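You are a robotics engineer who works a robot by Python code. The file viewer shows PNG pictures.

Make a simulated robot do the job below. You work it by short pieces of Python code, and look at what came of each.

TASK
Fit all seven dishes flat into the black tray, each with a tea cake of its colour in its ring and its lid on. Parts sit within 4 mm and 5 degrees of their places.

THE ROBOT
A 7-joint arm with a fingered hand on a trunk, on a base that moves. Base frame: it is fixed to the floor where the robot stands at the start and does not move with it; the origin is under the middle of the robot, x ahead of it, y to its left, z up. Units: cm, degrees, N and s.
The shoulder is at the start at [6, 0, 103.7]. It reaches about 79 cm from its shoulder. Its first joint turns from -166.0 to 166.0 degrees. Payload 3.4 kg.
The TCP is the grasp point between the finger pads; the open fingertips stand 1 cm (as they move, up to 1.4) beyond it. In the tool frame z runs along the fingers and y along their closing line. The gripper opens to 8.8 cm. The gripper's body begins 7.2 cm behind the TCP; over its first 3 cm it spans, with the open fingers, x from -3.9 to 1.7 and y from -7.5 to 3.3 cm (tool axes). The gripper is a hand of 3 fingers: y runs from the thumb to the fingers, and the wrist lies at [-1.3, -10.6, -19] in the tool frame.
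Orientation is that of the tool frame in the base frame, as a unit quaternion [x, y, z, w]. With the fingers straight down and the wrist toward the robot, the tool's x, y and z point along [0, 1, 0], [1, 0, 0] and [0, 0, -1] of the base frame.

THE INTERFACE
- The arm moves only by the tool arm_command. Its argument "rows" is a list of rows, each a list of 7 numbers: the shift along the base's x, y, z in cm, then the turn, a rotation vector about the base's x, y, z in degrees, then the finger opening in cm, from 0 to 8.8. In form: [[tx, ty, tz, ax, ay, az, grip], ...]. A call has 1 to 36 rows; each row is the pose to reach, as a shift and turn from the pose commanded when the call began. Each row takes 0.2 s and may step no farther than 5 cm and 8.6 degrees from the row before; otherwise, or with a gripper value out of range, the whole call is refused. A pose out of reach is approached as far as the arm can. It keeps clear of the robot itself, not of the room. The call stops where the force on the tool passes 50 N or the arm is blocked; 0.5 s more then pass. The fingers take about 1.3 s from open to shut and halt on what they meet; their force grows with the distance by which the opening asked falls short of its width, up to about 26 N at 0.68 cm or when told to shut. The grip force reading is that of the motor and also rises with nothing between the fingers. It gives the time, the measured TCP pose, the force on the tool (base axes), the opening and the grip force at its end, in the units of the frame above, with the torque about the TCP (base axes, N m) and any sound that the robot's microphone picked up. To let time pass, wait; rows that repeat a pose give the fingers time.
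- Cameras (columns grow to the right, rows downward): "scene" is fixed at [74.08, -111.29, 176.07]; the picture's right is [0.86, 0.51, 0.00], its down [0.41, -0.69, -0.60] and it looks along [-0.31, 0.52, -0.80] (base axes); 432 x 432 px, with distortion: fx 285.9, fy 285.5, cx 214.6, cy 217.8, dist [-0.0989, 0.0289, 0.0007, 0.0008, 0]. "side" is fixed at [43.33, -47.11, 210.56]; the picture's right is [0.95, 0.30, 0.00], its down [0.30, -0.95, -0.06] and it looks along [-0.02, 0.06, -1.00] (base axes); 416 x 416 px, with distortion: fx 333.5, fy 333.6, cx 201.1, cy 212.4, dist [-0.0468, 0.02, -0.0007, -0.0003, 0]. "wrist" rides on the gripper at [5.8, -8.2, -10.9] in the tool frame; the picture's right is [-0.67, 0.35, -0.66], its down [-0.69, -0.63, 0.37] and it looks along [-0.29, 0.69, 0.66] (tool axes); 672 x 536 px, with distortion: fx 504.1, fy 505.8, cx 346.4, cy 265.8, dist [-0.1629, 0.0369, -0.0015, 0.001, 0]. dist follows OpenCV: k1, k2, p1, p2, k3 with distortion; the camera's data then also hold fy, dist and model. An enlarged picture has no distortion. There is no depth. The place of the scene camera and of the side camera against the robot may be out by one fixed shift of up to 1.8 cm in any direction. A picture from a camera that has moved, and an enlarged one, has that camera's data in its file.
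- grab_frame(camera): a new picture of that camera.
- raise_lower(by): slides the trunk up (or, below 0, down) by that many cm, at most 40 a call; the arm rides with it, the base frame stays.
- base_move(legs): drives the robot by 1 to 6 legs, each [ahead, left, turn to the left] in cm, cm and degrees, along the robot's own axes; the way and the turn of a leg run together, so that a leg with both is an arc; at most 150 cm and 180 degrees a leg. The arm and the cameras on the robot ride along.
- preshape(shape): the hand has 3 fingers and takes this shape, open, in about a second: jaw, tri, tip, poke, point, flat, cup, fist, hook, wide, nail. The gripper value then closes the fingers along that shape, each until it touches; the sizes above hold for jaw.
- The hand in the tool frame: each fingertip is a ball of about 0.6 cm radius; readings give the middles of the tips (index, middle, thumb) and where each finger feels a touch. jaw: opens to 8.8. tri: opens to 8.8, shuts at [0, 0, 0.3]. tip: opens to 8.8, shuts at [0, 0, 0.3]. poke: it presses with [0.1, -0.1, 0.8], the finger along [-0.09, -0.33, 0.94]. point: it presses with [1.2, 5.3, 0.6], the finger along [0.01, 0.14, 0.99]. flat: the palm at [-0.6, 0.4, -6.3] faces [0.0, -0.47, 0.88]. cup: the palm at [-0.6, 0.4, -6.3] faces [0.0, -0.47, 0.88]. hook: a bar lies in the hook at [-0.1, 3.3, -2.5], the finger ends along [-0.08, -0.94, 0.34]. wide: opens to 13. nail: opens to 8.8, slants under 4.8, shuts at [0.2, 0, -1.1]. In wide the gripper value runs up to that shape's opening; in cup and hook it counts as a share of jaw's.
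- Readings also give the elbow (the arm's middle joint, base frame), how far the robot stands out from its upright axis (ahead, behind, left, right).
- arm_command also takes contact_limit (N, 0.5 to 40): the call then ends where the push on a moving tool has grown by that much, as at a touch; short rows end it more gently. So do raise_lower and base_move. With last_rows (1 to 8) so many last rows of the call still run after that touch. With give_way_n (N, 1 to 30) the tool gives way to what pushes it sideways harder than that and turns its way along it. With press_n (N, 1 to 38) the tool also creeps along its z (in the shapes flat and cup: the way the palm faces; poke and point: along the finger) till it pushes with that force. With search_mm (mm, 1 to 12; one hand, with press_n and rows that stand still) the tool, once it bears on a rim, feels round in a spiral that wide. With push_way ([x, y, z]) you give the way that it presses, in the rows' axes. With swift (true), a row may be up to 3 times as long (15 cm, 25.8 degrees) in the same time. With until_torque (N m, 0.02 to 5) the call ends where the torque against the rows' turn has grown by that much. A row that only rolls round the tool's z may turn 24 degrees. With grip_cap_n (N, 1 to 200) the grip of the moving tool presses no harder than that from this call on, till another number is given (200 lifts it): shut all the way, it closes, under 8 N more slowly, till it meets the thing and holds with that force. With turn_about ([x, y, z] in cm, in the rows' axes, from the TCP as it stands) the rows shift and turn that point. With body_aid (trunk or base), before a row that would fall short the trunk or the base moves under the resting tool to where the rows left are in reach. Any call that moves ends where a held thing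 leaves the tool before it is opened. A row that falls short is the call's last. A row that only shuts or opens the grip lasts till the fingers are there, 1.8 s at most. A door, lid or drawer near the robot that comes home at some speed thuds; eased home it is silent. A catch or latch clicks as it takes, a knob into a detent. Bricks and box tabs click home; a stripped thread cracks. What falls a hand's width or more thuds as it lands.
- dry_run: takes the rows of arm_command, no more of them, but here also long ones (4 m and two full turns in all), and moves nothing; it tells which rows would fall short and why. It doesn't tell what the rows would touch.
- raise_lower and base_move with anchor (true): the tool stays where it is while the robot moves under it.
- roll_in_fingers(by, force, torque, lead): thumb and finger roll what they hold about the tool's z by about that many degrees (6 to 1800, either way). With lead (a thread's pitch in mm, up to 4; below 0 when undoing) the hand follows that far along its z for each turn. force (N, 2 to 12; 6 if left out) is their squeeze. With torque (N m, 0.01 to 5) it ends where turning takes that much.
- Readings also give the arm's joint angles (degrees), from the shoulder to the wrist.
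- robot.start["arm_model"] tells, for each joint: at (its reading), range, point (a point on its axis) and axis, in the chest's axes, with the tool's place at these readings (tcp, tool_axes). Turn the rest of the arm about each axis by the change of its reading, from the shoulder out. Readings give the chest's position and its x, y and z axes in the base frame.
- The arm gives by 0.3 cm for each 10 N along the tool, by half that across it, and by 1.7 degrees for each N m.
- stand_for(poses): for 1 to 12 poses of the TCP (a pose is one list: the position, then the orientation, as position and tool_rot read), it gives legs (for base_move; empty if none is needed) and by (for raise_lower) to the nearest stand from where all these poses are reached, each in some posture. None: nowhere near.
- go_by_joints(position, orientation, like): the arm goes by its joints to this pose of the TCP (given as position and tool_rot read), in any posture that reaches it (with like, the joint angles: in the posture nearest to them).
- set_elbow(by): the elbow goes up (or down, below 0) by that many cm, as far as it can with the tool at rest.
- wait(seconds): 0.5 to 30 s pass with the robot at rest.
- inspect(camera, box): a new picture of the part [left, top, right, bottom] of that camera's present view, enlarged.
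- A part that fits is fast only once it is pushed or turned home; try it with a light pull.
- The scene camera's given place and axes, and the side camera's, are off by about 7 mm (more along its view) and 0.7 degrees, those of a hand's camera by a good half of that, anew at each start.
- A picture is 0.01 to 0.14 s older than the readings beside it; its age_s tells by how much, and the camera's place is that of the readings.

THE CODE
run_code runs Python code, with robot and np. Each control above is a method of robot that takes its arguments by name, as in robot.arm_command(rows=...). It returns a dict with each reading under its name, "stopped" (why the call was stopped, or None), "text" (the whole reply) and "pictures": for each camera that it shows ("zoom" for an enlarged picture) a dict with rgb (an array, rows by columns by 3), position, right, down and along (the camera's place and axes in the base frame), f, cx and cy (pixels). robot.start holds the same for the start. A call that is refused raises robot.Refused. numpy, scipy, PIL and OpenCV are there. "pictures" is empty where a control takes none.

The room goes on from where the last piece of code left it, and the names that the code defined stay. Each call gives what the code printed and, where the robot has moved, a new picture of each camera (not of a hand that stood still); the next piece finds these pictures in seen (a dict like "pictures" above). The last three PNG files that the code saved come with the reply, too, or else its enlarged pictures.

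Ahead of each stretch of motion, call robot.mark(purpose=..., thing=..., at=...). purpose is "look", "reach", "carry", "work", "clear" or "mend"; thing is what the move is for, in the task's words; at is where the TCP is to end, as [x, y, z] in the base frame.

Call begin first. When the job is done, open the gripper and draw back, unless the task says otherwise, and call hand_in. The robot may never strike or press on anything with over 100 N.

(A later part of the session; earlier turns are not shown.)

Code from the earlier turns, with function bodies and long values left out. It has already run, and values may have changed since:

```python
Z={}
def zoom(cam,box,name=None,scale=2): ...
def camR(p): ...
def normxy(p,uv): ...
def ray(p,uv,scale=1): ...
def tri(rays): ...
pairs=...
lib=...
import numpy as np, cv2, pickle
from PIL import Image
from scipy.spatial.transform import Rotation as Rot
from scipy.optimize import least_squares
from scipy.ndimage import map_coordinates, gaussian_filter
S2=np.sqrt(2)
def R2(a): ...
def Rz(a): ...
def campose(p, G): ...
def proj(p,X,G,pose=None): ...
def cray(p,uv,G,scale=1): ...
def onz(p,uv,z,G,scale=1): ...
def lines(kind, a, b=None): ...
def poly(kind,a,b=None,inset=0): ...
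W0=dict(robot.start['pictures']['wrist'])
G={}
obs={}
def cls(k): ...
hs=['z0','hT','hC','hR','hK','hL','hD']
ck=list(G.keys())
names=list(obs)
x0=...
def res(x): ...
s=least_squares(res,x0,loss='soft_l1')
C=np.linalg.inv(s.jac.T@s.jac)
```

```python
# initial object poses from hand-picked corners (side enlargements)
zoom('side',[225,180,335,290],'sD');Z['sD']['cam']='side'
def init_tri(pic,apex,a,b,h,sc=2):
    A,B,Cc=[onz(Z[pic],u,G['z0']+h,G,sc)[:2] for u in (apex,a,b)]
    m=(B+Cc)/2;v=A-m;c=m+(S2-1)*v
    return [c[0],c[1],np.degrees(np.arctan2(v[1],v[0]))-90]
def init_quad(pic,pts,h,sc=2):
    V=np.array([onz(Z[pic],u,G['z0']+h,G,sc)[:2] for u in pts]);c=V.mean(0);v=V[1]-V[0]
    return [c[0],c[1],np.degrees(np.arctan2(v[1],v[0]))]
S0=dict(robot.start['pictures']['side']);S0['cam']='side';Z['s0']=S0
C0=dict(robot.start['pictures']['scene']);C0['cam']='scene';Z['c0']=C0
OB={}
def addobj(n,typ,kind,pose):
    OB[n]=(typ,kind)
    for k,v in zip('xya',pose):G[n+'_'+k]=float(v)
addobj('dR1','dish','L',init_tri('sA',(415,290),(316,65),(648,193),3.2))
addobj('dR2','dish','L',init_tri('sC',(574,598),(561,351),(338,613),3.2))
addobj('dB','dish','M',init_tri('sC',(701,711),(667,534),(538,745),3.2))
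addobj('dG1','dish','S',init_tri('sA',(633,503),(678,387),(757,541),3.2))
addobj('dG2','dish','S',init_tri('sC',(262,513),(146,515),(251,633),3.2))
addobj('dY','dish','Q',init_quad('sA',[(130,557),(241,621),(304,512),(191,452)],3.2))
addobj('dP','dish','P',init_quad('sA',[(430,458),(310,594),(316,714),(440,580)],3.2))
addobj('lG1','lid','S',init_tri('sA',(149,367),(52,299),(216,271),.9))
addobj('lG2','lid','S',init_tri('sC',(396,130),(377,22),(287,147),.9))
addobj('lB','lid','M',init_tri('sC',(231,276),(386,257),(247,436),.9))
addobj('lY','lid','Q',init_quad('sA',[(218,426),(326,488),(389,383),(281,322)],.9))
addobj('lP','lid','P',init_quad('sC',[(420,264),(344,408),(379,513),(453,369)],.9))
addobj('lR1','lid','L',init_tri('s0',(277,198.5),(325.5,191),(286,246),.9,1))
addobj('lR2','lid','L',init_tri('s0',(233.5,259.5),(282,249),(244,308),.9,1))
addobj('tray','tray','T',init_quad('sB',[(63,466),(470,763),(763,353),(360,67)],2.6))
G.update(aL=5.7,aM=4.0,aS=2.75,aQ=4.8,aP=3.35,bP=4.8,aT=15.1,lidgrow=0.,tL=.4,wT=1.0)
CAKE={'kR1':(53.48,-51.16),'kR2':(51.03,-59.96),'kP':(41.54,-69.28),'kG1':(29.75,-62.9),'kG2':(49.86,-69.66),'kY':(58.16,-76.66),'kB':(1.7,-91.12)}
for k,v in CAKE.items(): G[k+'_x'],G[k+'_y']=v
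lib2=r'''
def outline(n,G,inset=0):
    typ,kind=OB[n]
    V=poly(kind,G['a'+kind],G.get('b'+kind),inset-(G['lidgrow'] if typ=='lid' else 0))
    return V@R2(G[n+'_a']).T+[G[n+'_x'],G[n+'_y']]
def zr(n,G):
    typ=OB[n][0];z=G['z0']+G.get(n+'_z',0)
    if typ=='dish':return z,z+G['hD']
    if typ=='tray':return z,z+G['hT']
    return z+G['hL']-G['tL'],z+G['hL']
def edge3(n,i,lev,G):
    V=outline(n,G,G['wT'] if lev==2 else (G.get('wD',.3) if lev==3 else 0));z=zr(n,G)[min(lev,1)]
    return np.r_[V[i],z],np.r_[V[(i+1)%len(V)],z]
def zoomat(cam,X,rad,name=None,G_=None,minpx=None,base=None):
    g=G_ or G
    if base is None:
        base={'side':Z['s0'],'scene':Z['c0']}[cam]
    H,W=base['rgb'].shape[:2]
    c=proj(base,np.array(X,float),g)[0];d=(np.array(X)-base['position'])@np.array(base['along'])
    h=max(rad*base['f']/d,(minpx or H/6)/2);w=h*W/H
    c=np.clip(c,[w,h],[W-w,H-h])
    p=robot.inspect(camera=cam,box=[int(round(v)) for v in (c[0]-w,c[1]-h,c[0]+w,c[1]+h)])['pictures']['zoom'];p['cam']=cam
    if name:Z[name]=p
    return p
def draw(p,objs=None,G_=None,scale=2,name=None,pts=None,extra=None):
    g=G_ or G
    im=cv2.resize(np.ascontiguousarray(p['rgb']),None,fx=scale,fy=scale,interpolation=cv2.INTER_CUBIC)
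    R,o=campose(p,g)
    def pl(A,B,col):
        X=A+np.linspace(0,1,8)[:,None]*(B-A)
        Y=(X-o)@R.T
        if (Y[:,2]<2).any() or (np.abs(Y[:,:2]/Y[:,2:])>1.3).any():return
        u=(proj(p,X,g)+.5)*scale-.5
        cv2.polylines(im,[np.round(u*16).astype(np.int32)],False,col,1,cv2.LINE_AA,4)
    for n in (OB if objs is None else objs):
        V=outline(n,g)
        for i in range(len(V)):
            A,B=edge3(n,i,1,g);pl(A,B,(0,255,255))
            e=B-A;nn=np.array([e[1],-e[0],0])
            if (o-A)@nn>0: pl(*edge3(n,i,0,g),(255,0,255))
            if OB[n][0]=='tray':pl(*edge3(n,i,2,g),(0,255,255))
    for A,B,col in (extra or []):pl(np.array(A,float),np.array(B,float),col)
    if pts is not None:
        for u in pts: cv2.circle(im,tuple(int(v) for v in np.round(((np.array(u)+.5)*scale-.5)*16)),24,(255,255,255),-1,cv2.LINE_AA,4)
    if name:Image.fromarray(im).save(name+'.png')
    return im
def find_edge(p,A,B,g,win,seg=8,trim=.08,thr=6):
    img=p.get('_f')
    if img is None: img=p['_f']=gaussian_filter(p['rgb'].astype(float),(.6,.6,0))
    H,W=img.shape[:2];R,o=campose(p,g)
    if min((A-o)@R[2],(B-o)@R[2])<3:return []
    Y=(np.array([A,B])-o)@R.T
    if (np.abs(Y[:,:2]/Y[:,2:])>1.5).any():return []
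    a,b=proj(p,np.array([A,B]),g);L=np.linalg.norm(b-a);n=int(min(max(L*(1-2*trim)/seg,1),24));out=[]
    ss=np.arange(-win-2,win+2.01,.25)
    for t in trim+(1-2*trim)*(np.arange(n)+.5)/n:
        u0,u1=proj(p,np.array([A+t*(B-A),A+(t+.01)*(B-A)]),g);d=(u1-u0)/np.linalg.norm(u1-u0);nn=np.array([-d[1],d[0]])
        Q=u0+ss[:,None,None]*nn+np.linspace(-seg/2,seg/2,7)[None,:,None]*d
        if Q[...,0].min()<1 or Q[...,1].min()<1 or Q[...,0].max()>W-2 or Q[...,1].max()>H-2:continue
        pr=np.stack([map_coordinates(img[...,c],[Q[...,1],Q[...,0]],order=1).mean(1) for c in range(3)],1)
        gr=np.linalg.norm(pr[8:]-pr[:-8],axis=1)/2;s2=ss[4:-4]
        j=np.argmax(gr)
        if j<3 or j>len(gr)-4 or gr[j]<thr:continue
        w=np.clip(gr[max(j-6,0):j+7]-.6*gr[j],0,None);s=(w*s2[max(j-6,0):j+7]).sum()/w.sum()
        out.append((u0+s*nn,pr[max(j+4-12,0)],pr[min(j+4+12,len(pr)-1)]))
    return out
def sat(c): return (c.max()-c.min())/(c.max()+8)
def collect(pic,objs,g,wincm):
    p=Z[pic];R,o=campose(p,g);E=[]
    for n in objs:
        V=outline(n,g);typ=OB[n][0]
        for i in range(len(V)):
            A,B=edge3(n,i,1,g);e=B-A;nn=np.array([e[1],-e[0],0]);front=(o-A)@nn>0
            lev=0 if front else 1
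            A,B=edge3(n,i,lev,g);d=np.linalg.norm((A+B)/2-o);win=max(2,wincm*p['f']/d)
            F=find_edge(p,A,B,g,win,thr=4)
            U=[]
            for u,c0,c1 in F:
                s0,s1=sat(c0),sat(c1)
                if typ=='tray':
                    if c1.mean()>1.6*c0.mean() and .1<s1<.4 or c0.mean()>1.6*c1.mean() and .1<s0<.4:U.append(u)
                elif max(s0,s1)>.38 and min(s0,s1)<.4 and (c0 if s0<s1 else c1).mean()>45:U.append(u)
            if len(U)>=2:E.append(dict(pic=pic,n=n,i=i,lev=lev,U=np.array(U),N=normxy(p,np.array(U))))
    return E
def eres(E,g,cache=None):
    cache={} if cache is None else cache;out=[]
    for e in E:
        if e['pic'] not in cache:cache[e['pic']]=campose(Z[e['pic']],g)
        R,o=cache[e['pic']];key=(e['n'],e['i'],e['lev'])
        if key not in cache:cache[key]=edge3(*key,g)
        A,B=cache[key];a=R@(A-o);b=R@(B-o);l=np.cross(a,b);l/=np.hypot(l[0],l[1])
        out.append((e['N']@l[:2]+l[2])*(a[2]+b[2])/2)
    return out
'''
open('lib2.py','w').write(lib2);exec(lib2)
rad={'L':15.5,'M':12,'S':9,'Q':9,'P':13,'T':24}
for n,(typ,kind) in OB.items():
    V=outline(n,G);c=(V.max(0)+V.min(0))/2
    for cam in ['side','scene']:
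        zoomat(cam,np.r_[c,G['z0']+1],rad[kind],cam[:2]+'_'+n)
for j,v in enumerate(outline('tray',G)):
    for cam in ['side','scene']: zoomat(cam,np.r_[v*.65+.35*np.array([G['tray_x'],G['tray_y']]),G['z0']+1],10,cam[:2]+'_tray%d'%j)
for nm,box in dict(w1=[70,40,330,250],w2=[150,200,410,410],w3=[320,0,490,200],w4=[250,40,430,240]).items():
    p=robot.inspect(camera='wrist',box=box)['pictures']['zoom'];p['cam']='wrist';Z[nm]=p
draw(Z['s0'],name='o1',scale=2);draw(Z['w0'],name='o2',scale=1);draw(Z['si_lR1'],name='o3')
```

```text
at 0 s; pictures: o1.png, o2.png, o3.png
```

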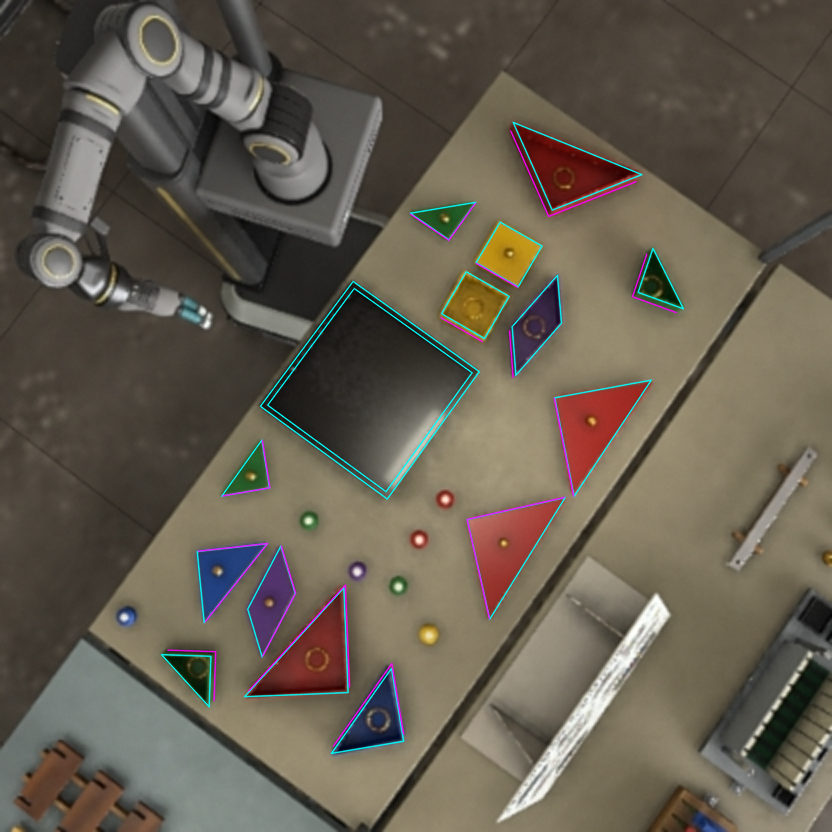

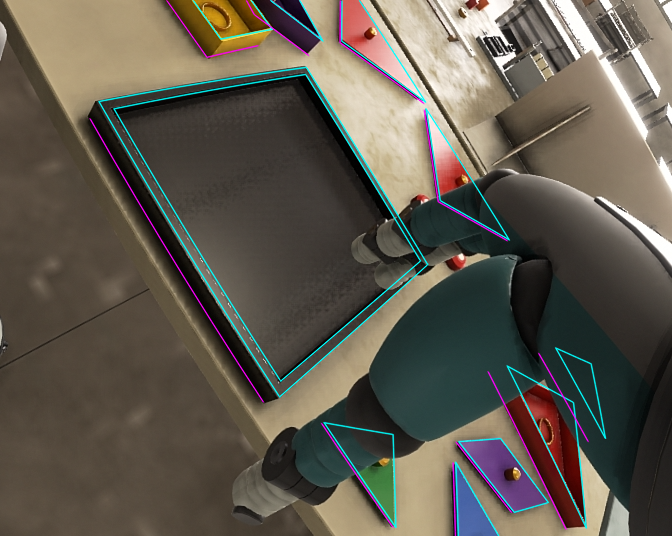

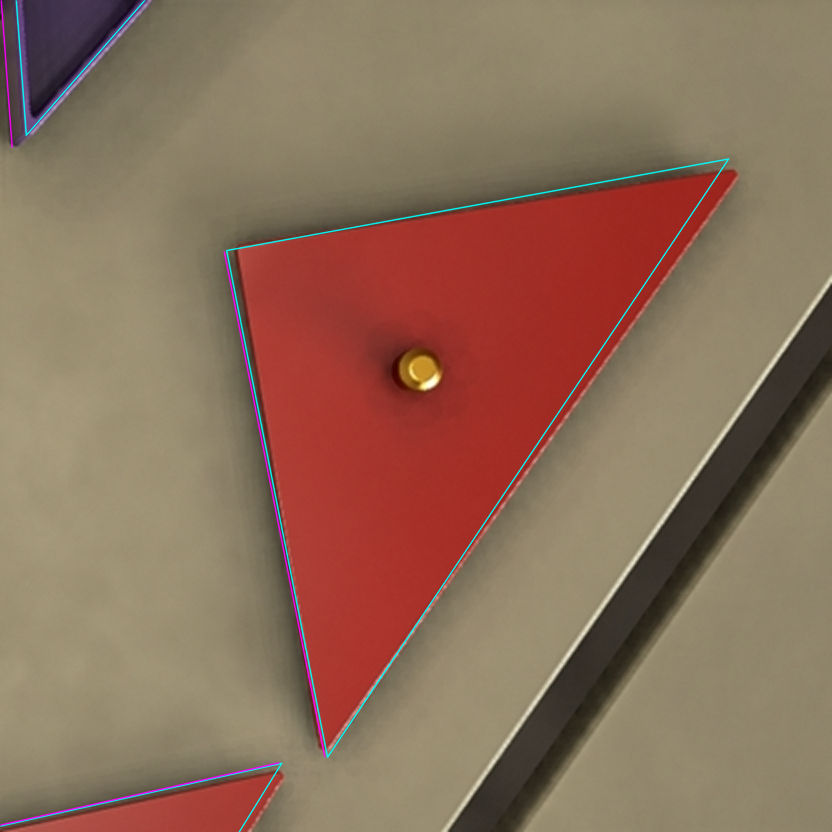

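```python
lib3=r'''
PRI={}
for c,(a,t) in dict(side=(.5,1.3),scene=(.5,1.3),wrist=(.3,.3)).items():
    for k in ['rx','ry','rz']:PRI[c+'_'+k]=(0,a)
    for k in ['tx','ty','tz']:PRI[c+'_'+k]=(0,t)
def fit(E,keys,g,PT=(),sig=.04,pri=None,verbose=True):
    pri={**PRI,**(pri or {})}
    def f(x):
        h=dict(g);h.update(zip(keys,x));cache={}
        r=[v/sig/np.sqrt(max(len(v)/3,1))*e.get('w',1) for v,e in zip(eres(E,h,cache),E)]
        for pic,uv,X,sg in PT:
            X=X(h) if callable(X) else X;p=Z[pic]
            if pic not in cache:cache[pic]=campose(p,h)
            r.append((proj(p,X,h,cache[pic])[0]-uv)*np.linalg.norm(X-p['position'])/p['f']/sg)
        r.append([(h[k]-pri[k][0])/pri[k][1] if k in pri else (h[k]-g[k])/10 for k in keys])
        return np.concatenate(r)
    s=least_squares(f,np.array([g[k] for k in keys],float),loss='soft_l1',f_scale=.7,max_nfev=30)
    h=dict(g);h.update({k:float(v) for k,v in zip(keys,s.x)})
    sd=dict(zip(keys,np.sqrt(np.diag(np.linalg.inv(s.jac.T@s.jac)))))
    if verbose and E:
        r=np.concatenate(eres(E,h));print('edges',len(E),'pts',len(r),'med|r| %.3f'%np.median(np.abs(r)),'p90 %.3f'%np.percentile(np.abs(r),90))
    return h,sd
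def show(g,keys,sd=None): print('; '.join('%s %.2f'%(k,g[k])+('(%.2f)'%sd[k] if sd and k in sd else '') for k in keys))
def pk(n): return [n+'_x',n+'_y',n+'_a']
CK=[c+'_'+k for c in ['side','scene','wrist'] for k in ['rx','ry','rz','tx','ty','tz']]
'''
open('lib3.py','w').write(lib3);exec(lib3)
def s2(u): return (np.array(u,float)+.5)/2-.5
st=robot.start;Rt=Rot.from_quat(st['tool_rot']).as_matrix();tips=np.array(st['position'])+np.array(st['fingertips'])@Rt.T
PT0=[('cH',s2((455,655)),tips[2],.25),('cH',s2((661,761)),tips[1],.25),('sH',s2((716,519)),tips[0],.3)]
views={}
for n in OB:
    for c in ['si_','sc_']:views[c+n]=[n]
for j in range(4):
    for c in ['si_','sc_']:views[c+'tray%d'%j]=['tray']
views.update(wA=['dY','dP','tray'],wB=['lP','lB','lG2','dR2'],w1=['tray'],w2=['tray'],w3=['lR1','lR2'],w4=['tray'])
DK=['z0','hD','hT','hL','tL','aL','aM','aS','aQ','aP','bP','aT','lidgrow']
OK=sum([pk(n) for n in OB],[])
import time;t0=time.time()
E=sum([collect(p,o,G,.7) for p,o in views.items()],[])
G,sd=fit(E,OK,G,sig=.1)
for w in [.35,.2]:
    E=sum([collect(p,o,G,w) for p,o in views.items()],[])
    G,sd=fit(E,CK+DK+OK,G,PT0)
    print(time.time()-t0)
show(G,CK,sd);show(G,DK,sd);show(G,OK)
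for p in ['wA','wB','sc_dY']:
    draw(Z[p],name='o_'+p,scale=2 if p[0]=='s' else 1,pts=[u for e in E if e['pic']==p for u in e['U']])
```

```text
edges 117 pts 1752 med|r| 0.044 p90 0.118
edges 122 pts 1895 med|r| 0.021 p90 0.059
84.63391923904419
edges 126 pts 1966 med|r| 0.020 p90 0.056
121.00994110107422
side_rx -0.10(0.12); side_ry -0.20(0.13); side_rz -0.02(0.30); side_tx -8.91(1.27); side_ty -4.41(0.76); side_tz 27.31(4.24); scene_rx 0.88(0.06); scene_ry -0.26(0.18); scene_rz 0.64(0.24); scene_tx -4.71(0.91); scene_ty -9.64(1.65); scene_tz 30.99(4.64); wrist_rx 0.18(0.20); wrist_ry 0.16(0.12); wrist_rz 0.12(0.20); wrist_tx 0.45(0.55); wrist_ty -0.14(0.27); wrist_tz 3.04(0.83)
z0 87.03(1.30); hD 2.35(0.13); hT 1.99(0.11); hL 0.66(0.04); tL 0.00(0.03); aL 4.24(0.23); aM 2.96(0.16); aS 2.08(0.12); aQ 3.64(0.20); aP 2.51(0.14); bP 3.53(0.20); aT 11.23(0.62); lidgrow 0.02(0.01)
dR1_x 43.18; dR1_y 4.17; dR1_a -184.21; dR2_x 30.05; dR2_y -73.63; dR2_a -113.00; dB_x 40.91; dB_y -79.00; dB_a -105.13; dG1_x 60.20; dG1_y -7.67; dG1_a -226.96; dG2_x 14.33; dG2_y -79.72; dG2_a -28.55; dY_x 36.15; dY_y -18.81; dY_a -11.45; dP_x 45.55; dP_y -18.50; dP_a -112.82; lG1_x 28.17; lG1_y -7.52; lG1_a -153.16; lG2_x 13.07; lG2_y -51.64; lG2_a -107.78; lB_x 12.85; lB_y -65.89; lB_a 69.63; lY_x 38.68; lY_y -9.51; lY_a -13.08; lP_x 21.19; lP_y -67.81; lP_a -100.11; lR1_x 57.10; lR1_y -29.43; lR1_a 71.39; lR2_x 50.25; lR2_y -49.87; lR2_a 74.65; tray_x 25.32; tray_y -34.71; tray_a -18.16
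at 0 s; pictures: o_wA.png, o_wB.png, o_sc_dY.png
```

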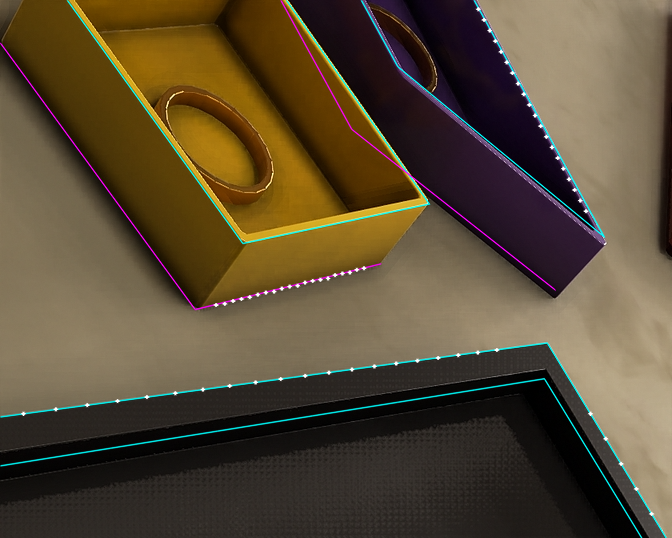

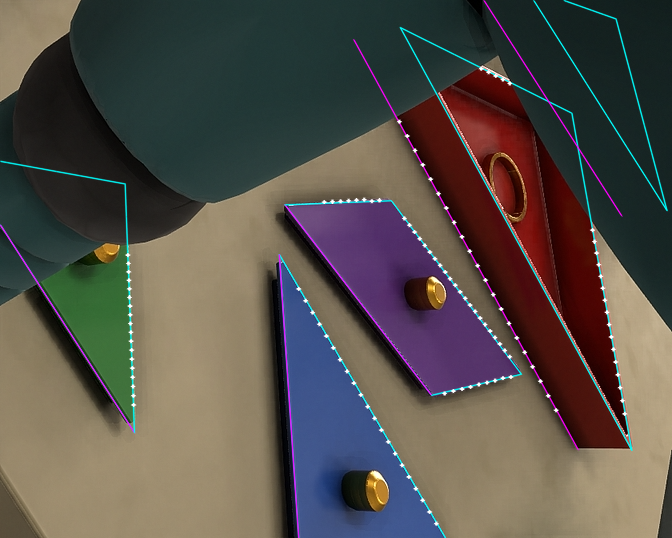

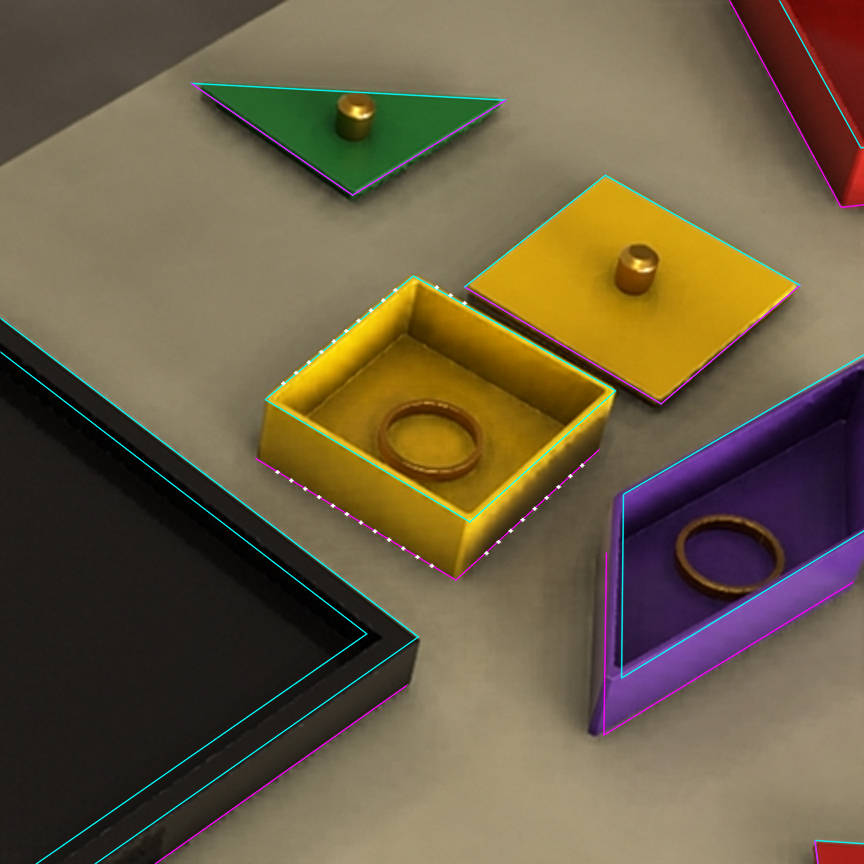

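```python
lib4=r'''
def linefit(N,tol):
    best=None;n=len(N)
    for i in range(n):
        for j in range(i+1,n):
            d=N[j]-N[i];d=d/np.linalg.norm(d);r=np.abs((N-N[i])@[-d[1],d[0]]);sc=np.minimum(r/tol,1).__pow__(2).sum()
            if best is None or sc<best[0]:best=(sc,r<tol)
    m=best[1];c=N[m].mean(0);d=np.linalg.svd(N[m]-c)[2][0];s=np.std((N[m]-c)@d)
    return np.array([c-s*d,c+s*d]),m
def tabl(c):
    # table-like colour?
    if c.mean()<38:return False
    r,g_,b=c/c.mean();return 1.0<r<1.25 and .94<g_<1.1 and .68<b<.99
def mkedge(pic,n,i,lev,U,d,w=1):
    p=Z[pic];U=np.array(U);N,m=linefit(normxy(p,U),.9/p['f'])
    return dict(pic=pic,n=n,i=i,lev=lev,U=U[m],N=N,d=d,w=w*min(1,np.sqrt(m.sum()/8)))
def collect(pic,objs,g,wincm):
    p=Z[pic];R,o=campose(p,g);E=[]
    for n in objs:
        V=outline(n,g);typ=OB[n][0]
        for i in range(len(V)):
            A,B=edge3(n,i,1,g);e=B-A;nn=np.array([e[1],-e[0],0]);nn/=np.linalg.norm(nn);v=o-(A+B)/2;front=v@nn>0
            lev=0 if front else 1;w=1
            if front and typ=='lid':
                lev=1;w=1/(1+abs(v@nn/v[2])*4)
            if front and typ!='lid':w=.6
            A,B=edge3(n,i,lev,g);d=abs(((A+B)/2-o)@R[2]);win=max(2,wincm*p['f']/d)
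            U=[]
            for u,c0,c1 in find_edge(p,A,B,g,win,thr=4):
                # c1 is outside
                if typ=='tray':
                    if tabl(c1) and c1.mean()>1.6*c0.mean():U.append(u)
                elif tabl(c1) and not tabl(c0) and sat(c0)>.25:U.append(u)
            if len(U)>=3:
                e=mkedge(pic,n,i,lev,U,d,w)
                if len(e['U'])>=3:E.append(e)
    return E
def eres(E,g,cache=None):
    cache={} if cache is None else cache;out=np.zeros((len(E),2))
    for k,e in enumerate(E):
        p=Z[e['pic']];ck=(p['cam'],tuple(p['position']))
        if ck not in cache:cache[ck]=campose(p,g)
        R,o=cache[ck];key=(e['n'],min(e['lev'],9))
        if key not in cache:
            lev=e['lev'];V=outline(e['n'],g,g['wT'] if lev==2 else (g.get('wD',.3) if lev==3 else 0))
            cache[key]=np.c_[V,np.full(len(V),zr(e['n'],g)[min(lev,1)])]
        V=cache[key];a=R@(V[e['i']]-o);b=R@(V[(e['i']+1)%len(V)]-o)
        l0=a[1]*b[2]-a[2]*b[1];l1=a[2]*b[0]-a[0]*b[2];l2=a[0]*b[1]-a[1]*b[0]
        out[k]=(e['N'][:,0]*l0+e['N'][:,1]*l1+l2)/np.hypot(l0,l1)*e['d']
    return out
def fit(E,keys,g,PT=(),sig=.04,pri=None,verbose=True,iters=7):
    pri={**PRI,**(pri or {})};h=dict(g);w=np.array([e['w'] for e in E])[:,None]/sig if E else np.zeros((0,1))
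    def pres(h):
        r=[]
        for pic,uv,X,sg,*dd in PT:
            X=X(h) if callable(X) else X;p=Z[pic];d=dd[0] if dd else np.linalg.norm(X-p['position'])
            r.append((proj(p,X,h)[0]-uv)*d/p['f']/sg)
        return np.array(r).reshape(-1,2)
    dep={}
    for k in keys:
        a=k.split('_')[0]
        if a in('side','scene','wrist'):dep[k]=[j for j,e in enumerate(E) if Z[e['pic']]['cam']==a]
        elif '_' in k:dep[k]=[j for j,e in enumerate(E) if e['n']==a]
        else:dep[k]=list(range(len(E)))
    m=np.array([pri[k][0] if k in pri else g[k] for k in keys]);ps=np.array([pri[k][1] if k in pri else 10 for k in keys])
    for it in range(iters):
        r=eres(E,h)*w;rp=pres(h)
        if it in(0,2,4):
            J=np.zeros((len(E)+len(rp),2,len(keys)))
            for c,k in enumerate(keys):
                h2=dict(h);h2[k]+=1e-3;ix=dep[k]
                if ix:J[ix,:,c]=(eres([E[j] for j in ix],h2)*w[ix]-r[ix])/1e-3
                if len(rp):J[len(E):,:,c]=(pres(h2)-rp)/1e-3
            J=J.reshape(-1,len(keys))
        rr=np.r_[r.ravel(),rp.ravel()];x=np.array([h[k] for k in keys])
        dx=np.zeros(len(keys))
        for q in range(6):
            ww=1/(1+((rr+J@dx)/1.5)**2) if (it or q) else np.ones(len(rr))
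            if it==0:ww=np.sqrt(ww)
            A=J.T@(J*ww[:,None])+np.diag(1/ps**2);dx=-np.linalg.solve(A,J.T@(ww*rr)+(x-m)/ps**2)
        h.update({k:float(v) for k,v in zip(keys,x+dx)})
    sd=dict(zip(keys,np.sqrt(np.diag(np.linalg.inv(A)))))
    if verbose:
        r=np.abs(eres(E,h)) if E else np.zeros(1);print('edges',len(E),'med|r| %.3f'%np.median(r),'p90 %.3f'%np.percentile(r,90),'pts',np.round(pres(h).ravel(),1)[:24])
    return h,sd
'''
open('lib4.py','w').write(lib4);exec(lib4)
# restart from the point fit
G.update(dict(zip(ck,map(float,s.x[:18]))));G.update(dict(zip(hs,map(float,s.x[18:25]))))
sc=1
addobj('dR1','dish','L',init_tri('sA',(415,290),(316,65),(648,193),3.2))
addobj('dR2','dish','L',init_tri('sC',(574,598),(561,351),(338,613),3.2))
addobj('dB','dish','M',init_tri('sC',(701,711),(667,534),(538,745),3.2))
addobj('dG1','dish','S',init_tri('sA',(633,503),(678,387),(757,541),3.2))
addobj('dG2','dish','S',init_tri('sC',(262,513),(146,515),(251,633),3.2))
addobj('dY','dish','Q',init_quad('sA',[(130,557),(241,621),(304,512),(191,452)],3.2))
addobj('dP','dish','P',init_quad('sA',[(430,458),(310,594),(316,714),(440,580)],3.2))
addobj('lG1','lid','S',init_tri('sA',(149,367),(52,299),(216,271),.9))
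addobj('lG2','lid','S',init_tri('sC',(396,130),(377,22),(287,147),.9))
addobj('lB','lid','M',init_tri('sC',(231,276),(386,257),(247,436),.9))
addobj('lY','lid','Q',init_quad('sA',[(218,426),(326,488),(389,383),(281,322)],.9))
addobj('lP','lid','P',init_quad('sC',[(420,264),(344,408),(379,513),(453,369)],.9))
addobj('lR1','lid','L',init_tri('si_lR1',(237,250),(738,170),(326,752),.9))
addobj('lR2','lid','L',init_tri('s0',(233.5,259.5),(282,249),(244,308),.9,1))
addobj('tray','tray','T',init_quad('sB',[(63,466),(470,763),(763,353),(360,67)],2.6))
G.update(aL=5.72,aM=4.0,aS=2.8,aQ=4.9,aP=3.42,bP=4.9,aT=15.1,lidgrow=0.,tL=.3,wT=1.0)
# check the side convention of c0/c1
A,B=edge3('lR1',0,1,G);print(find_edge(Z['si_lR1'],A,B,G,6)[3])
DK.remove('tL')
t0=time.time()
E=sum([collect(p,o,G,.5) for p,o in views.items()],[])
G,sd=fit(E,OK,G,sig=.1);print(time.time()-t0)
for w in [.3,.15]:
    E=sum([collect(p,o,G,w) for p,o in views.items()],[])
    G,sd=fit(E,CK+DK+OK,G,PT0);print(time.time()-t0)
show(G,CK,sd);show(G,DK,sd);show(G,OK)
for p in ['wA','wB','sc_dY']:
    draw(Z[p],name='o_'+p,scale=2 if p[0]=='s' else 1,pts=[u for e in E if e['pic']==p for u in e['U']])
```

```text
(array([203.46, 317.08]), array([169.25,  51.14,  42.69]), array([119.35, 103.2 ,  84.39]))
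edges 108 med|r| 0.030 p90 0.091 pts []
4.377777814865112
edges 109 med|r| 0.014 p90 0.039 pts [-0.1 -1.4 -0.6 -1.7 -1.5 -1.6]
9.196189165115356
edges 114 med|r| 0.013 p90 0.035 pts [-0.2 -1.3 -0.6 -1.6 -1.6 -1.7]
14.32387399673462
side_rx -0.07(0.14); side_ry 0.03(0.14); side_rz -0.15(0.22); side_tx -0.39(0.42); side_ty 0.33(0.39); side_tz 1.45(0.73); scene_rx 1.00(0.06); scene_ry -0.35(0.14); scene_rz 0.56(0.17); scene_tx 0.29(0.45); scene_ty 0.71(0.38); scene_tz 2.25(0.82); wrist_rx 0.27(0.15); wrist_ry 0.05(0.09); wrist_rz 0.10(0.14); wrist_tx 0.18(0.27); wrist_ty -0.07(0.17); wrist_tz -1.13(0.18)
z0 79.87(0.34); hD 3.09(0.05); hT 2.50(0.05); hL 0.81(0.04); aL 5.73(0.05); aM 4.04(0.03); aS 2.85(0.03); aQ 4.91(0.04); aP 3.46(0.03); bP 4.91(0.05); aT 15.07(0.11); lidgrow -0.05(0.01)
dR1_x 56.31; dR1_y 16.78; dR1_a -184.22; dR2_x 38.48; dR2_y -87.32; dR2_a -113.29; dB_x 52.93; dB_y -94.50; dB_a -105.60; dG1_x 79.02; dG1_y 0.91; dG1_a -227.01; dG2_x 17.39; dG2_y -95.56; dG2_a -29.16; dY_x 46.84; dY_y -13.93; dY_a -11.53; dP_x 59.23; dP_y -14.01; dP_a -114.22; lG1_x 36.22; lG1_y 1.27; lG1_a -153.28; lG2_x 15.83; lG2_y -57.81; lG2_a -107.80; lB_x 15.46; lB_y -76.91; lB_a 69.51; lY_x 50.22; lY_y -1.47; lY_a -13.21; lP_x 26.65; lP_y -79.50; lP_a -99.62; lR1_x 74.80; lR1_y -28.18; lR1_a 71.28; lR2_x 65.59; lR2_y -55.50; lR2_a 74.49; tray_x 32.30; tray_y -35.18; tray_a -18.30
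at 0 s; pictures: o_wA.png, o_wB.png, o_sc_dY.png
```

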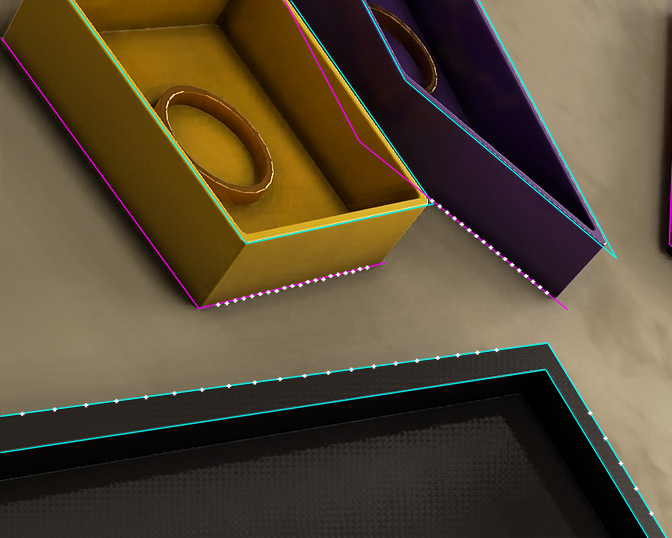

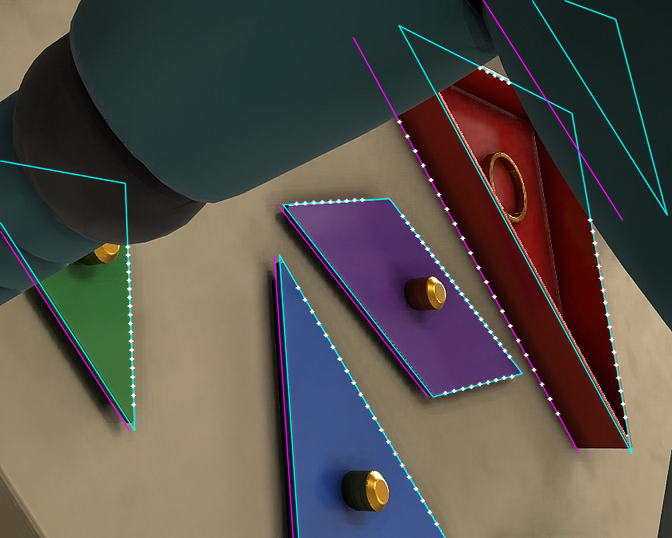

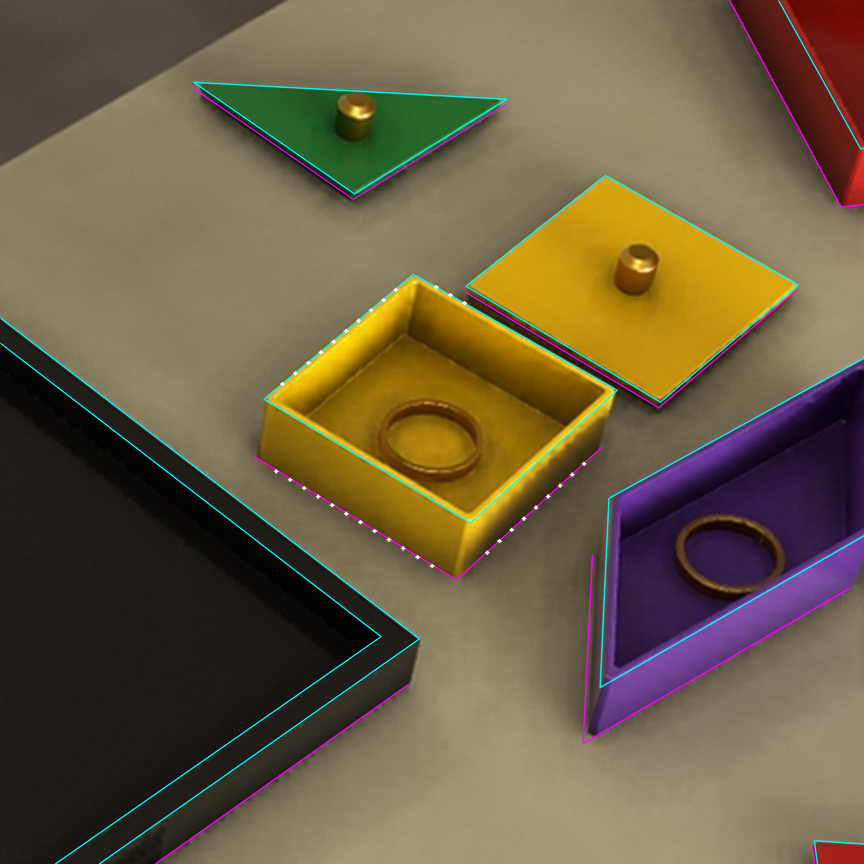

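```python
for p in ['si_dP','si_dY','si_dG2']:
    draw(Z[p],name='o_'+p,scale=3,pts=[u for e in E if e['pic']==p for u in e['U']])
r=eres(E,G)
for e,v in zip(E,r):
    if e['n'][0]=='d':print(e['pic'],e['n'],e['i'],e['lev'],len(e['U']),v)
```

```text
si_dR1 dR1 0 1 18 [ 0. -0.]
si_dR1 dR1 1 0 24 [0.02 0.02]
si_dR1 dR1 2 0 24 [0.02 0.04]
sc_dR1 dR1 0 1 23 [0.04 0.03]
sc_dR1 dR1 1 0 16 [0.01 0.02]
sc_dR1 dR1 2 0 22 [0.   0.01]
si_dR2 dR2 0 0 11 [-0.09 -0.07]
sc_dR2 dR2 0 1 6 [0.03 0.02]
sc_dR2 dR2 1 0 21 [-0.03  0.  ]
sc_dR2 dR2 2 0 24 [0.04 0.06]
si_dB dB 2 0 23 [-0.03 -0.04]
sc_dB dB 0 1 24 [-0.02 -0.01]
sc_dB dB 1 0 24 [-0.02 -0.02]
sc_dB dB 2 0 24 [ 0.01 -0.01]
si_dG1 dG1 1 0 14 [-0.02 -0.02]
si_dG1 dG1 2 0 15 [-0.03 -0.03]
sc_dG1 dG1 0 1 15 [-0.01 -0.  ]
sc_dG1 dG1 1 1 3 [0.01 0.01]
sc_dG1 dG1 2 0 13 [0.03 0.03]
si_dG2 dG2 1 0 15 [-0.02 -0.01]
si_dG2 dG2 2 0 15 [0.03 0.02]
sc_dG2 dG2 0 1 3 [0. 0.]
sc_dG2 dG2 1 0 17 [0.02 0.02]
sc_dG2 dG2 2 1 15 [-0.01 -0.01]
si_dY dY 0 0 14 [-0.01 -0.03]
si_dY dY 1 1 15 [-0.  0.]
si_dY dY 2 1 16 [ 0.01 -0.  ]
si_dY dY 3 1 15 [0.02 0.02]
sc_dY dY 0 0 12 [0.03 0.03]
sc_dY dY 1 0 9 [0.01 0.01]
sc_dY dY 2 1 3 [0.01 0.01]
sc_dY dY 3 1 10 [-0.02 -0.01]
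si_dP dP 0 1 20 [0.   0.01]
si_dP dP 2 1 22 [0.   0.01]
sc_dP dP 0 1 15 [ 0.01 -0.08]
sc_dP dP 2 0 16 [-0.03 -0.03]
wA dY 0 0 20 [0.03 0.02]
wA dP 1 0 17 [ 0. -0.]
wB dR2 0 0 21 [-0.02 -0.01]
wB dR2 1 1 17 [ 0. -0.]
wB dR2 2 1 5 [-0.07 -0.07]
at 0 s; pictures: o_si_dP.png, o_si_dY.png, o_si_dG2.png
```

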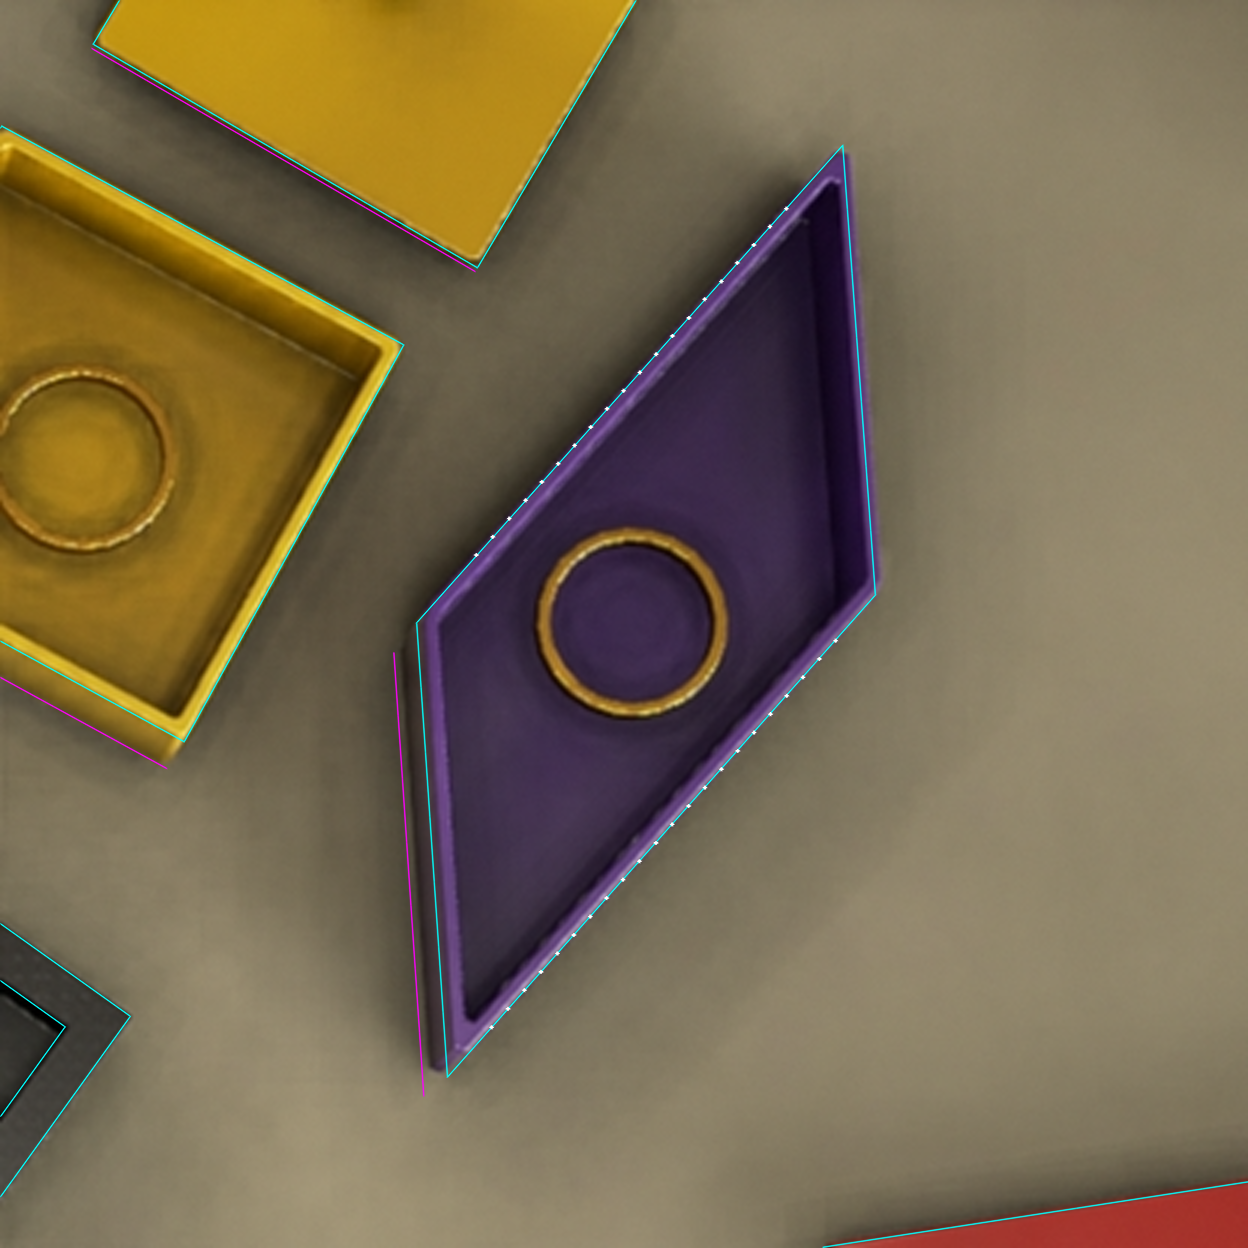

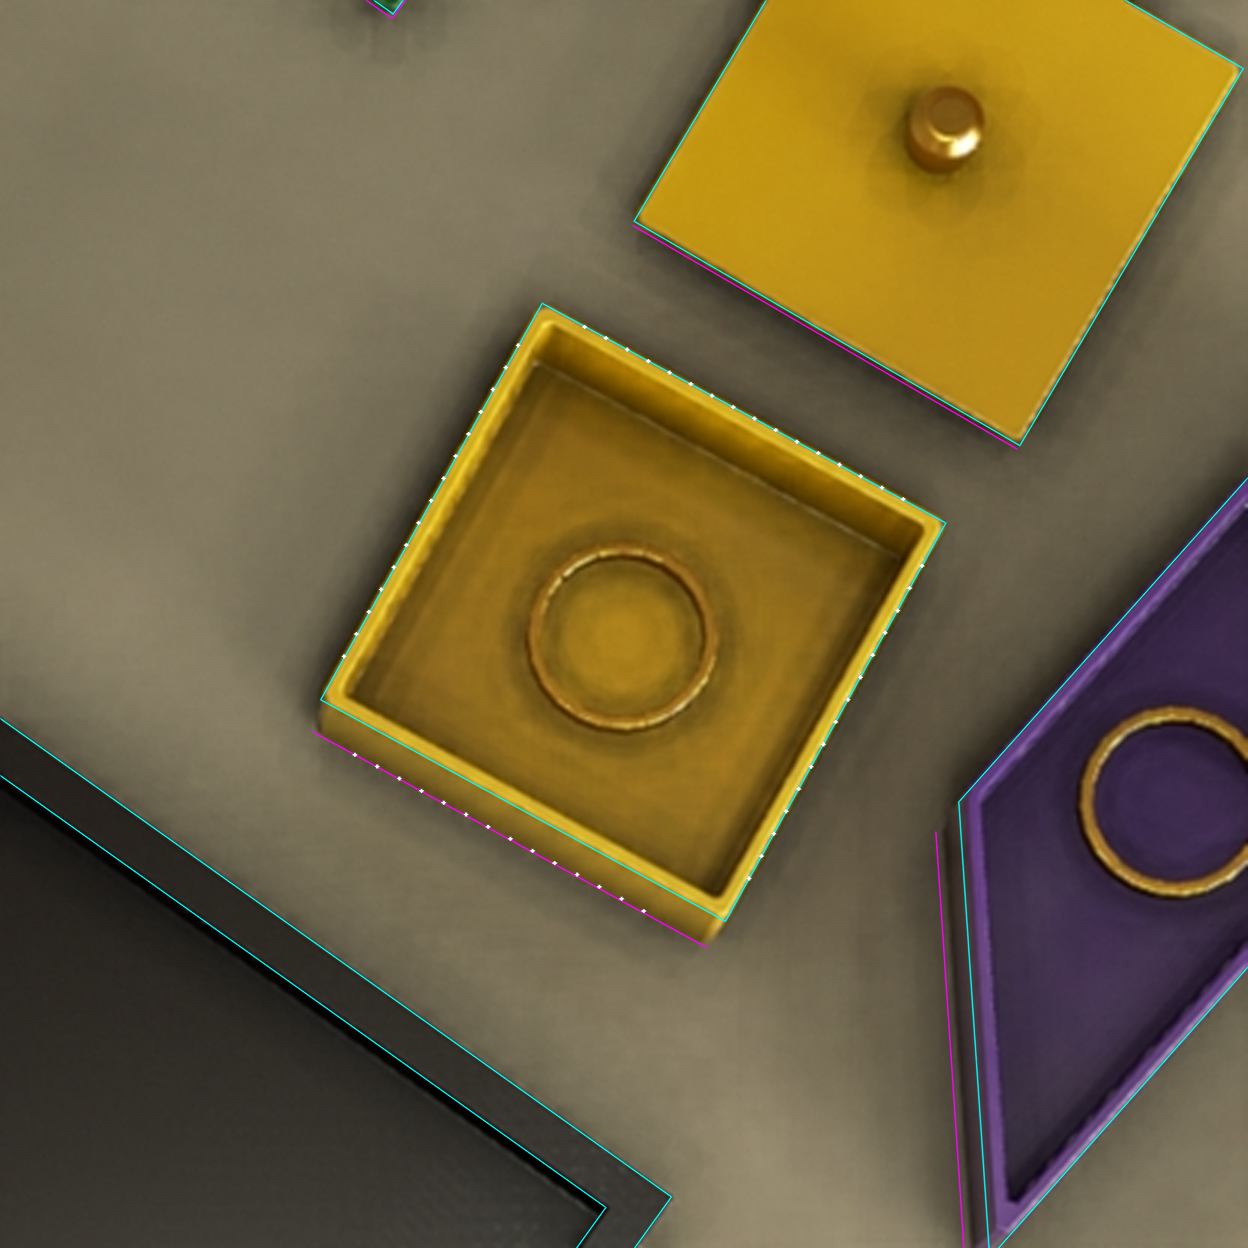

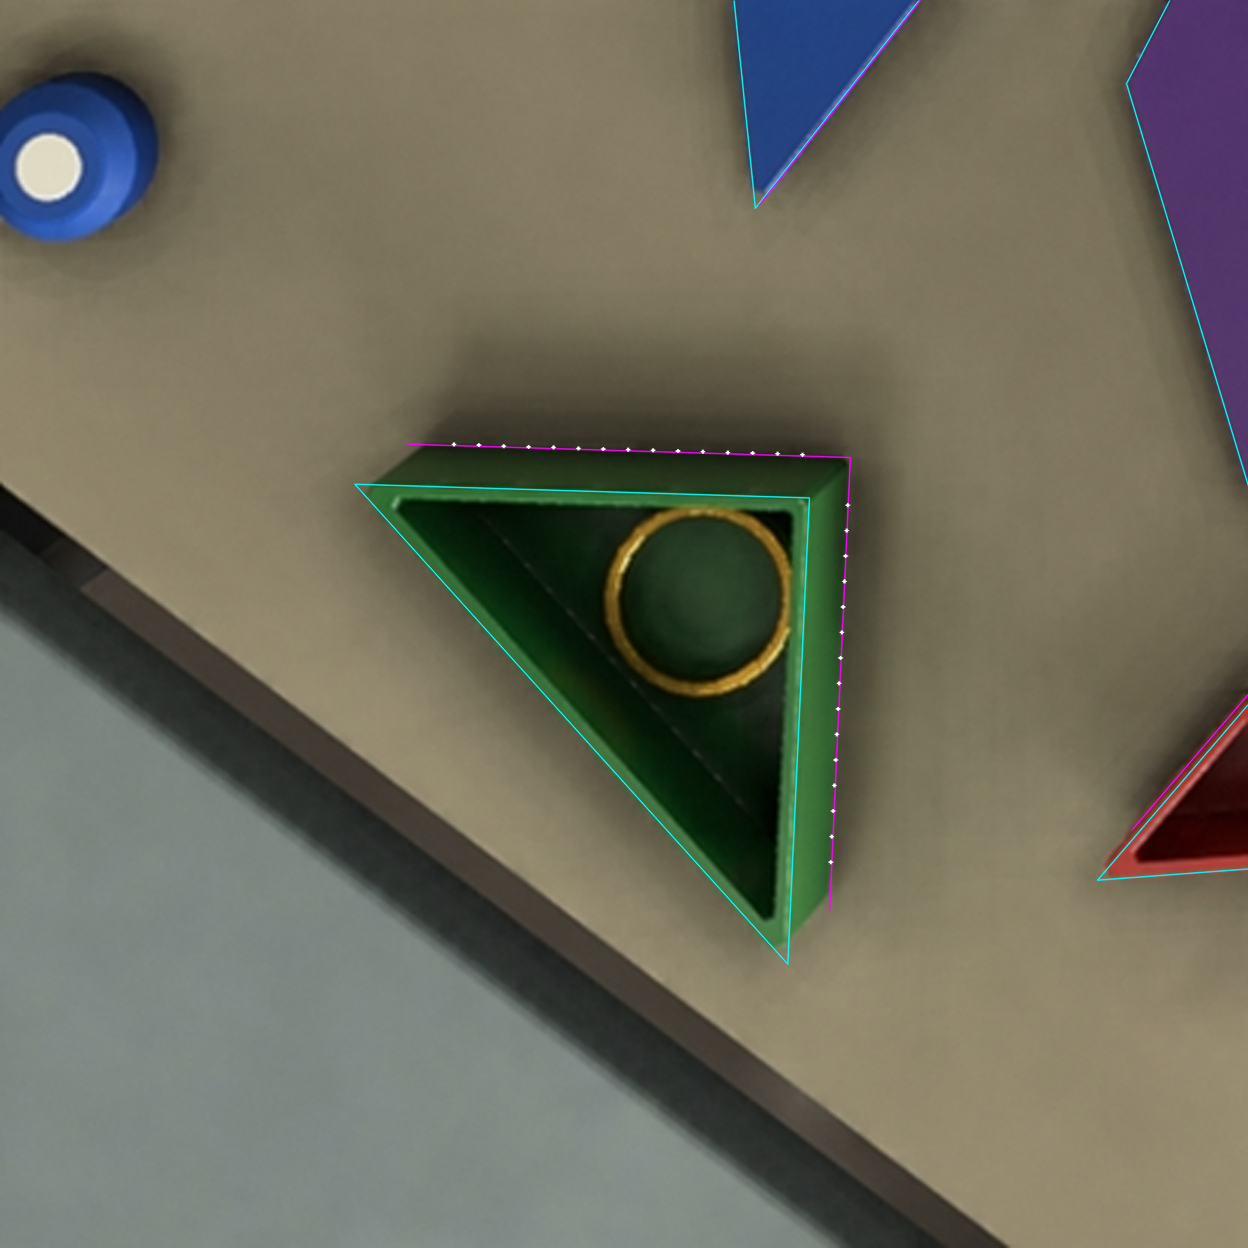

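```python
for nm,cam,box in [('cR','scene',[130,60,270,200]),('sR','side',[60,20,220,180]),('cF','scene',[0,60,220,280])]:
    p=zoom(cam,box,nm);p['cam']=cam
```

```text
at 0 s; pictures: cR.png, sR.png, cF.png
```

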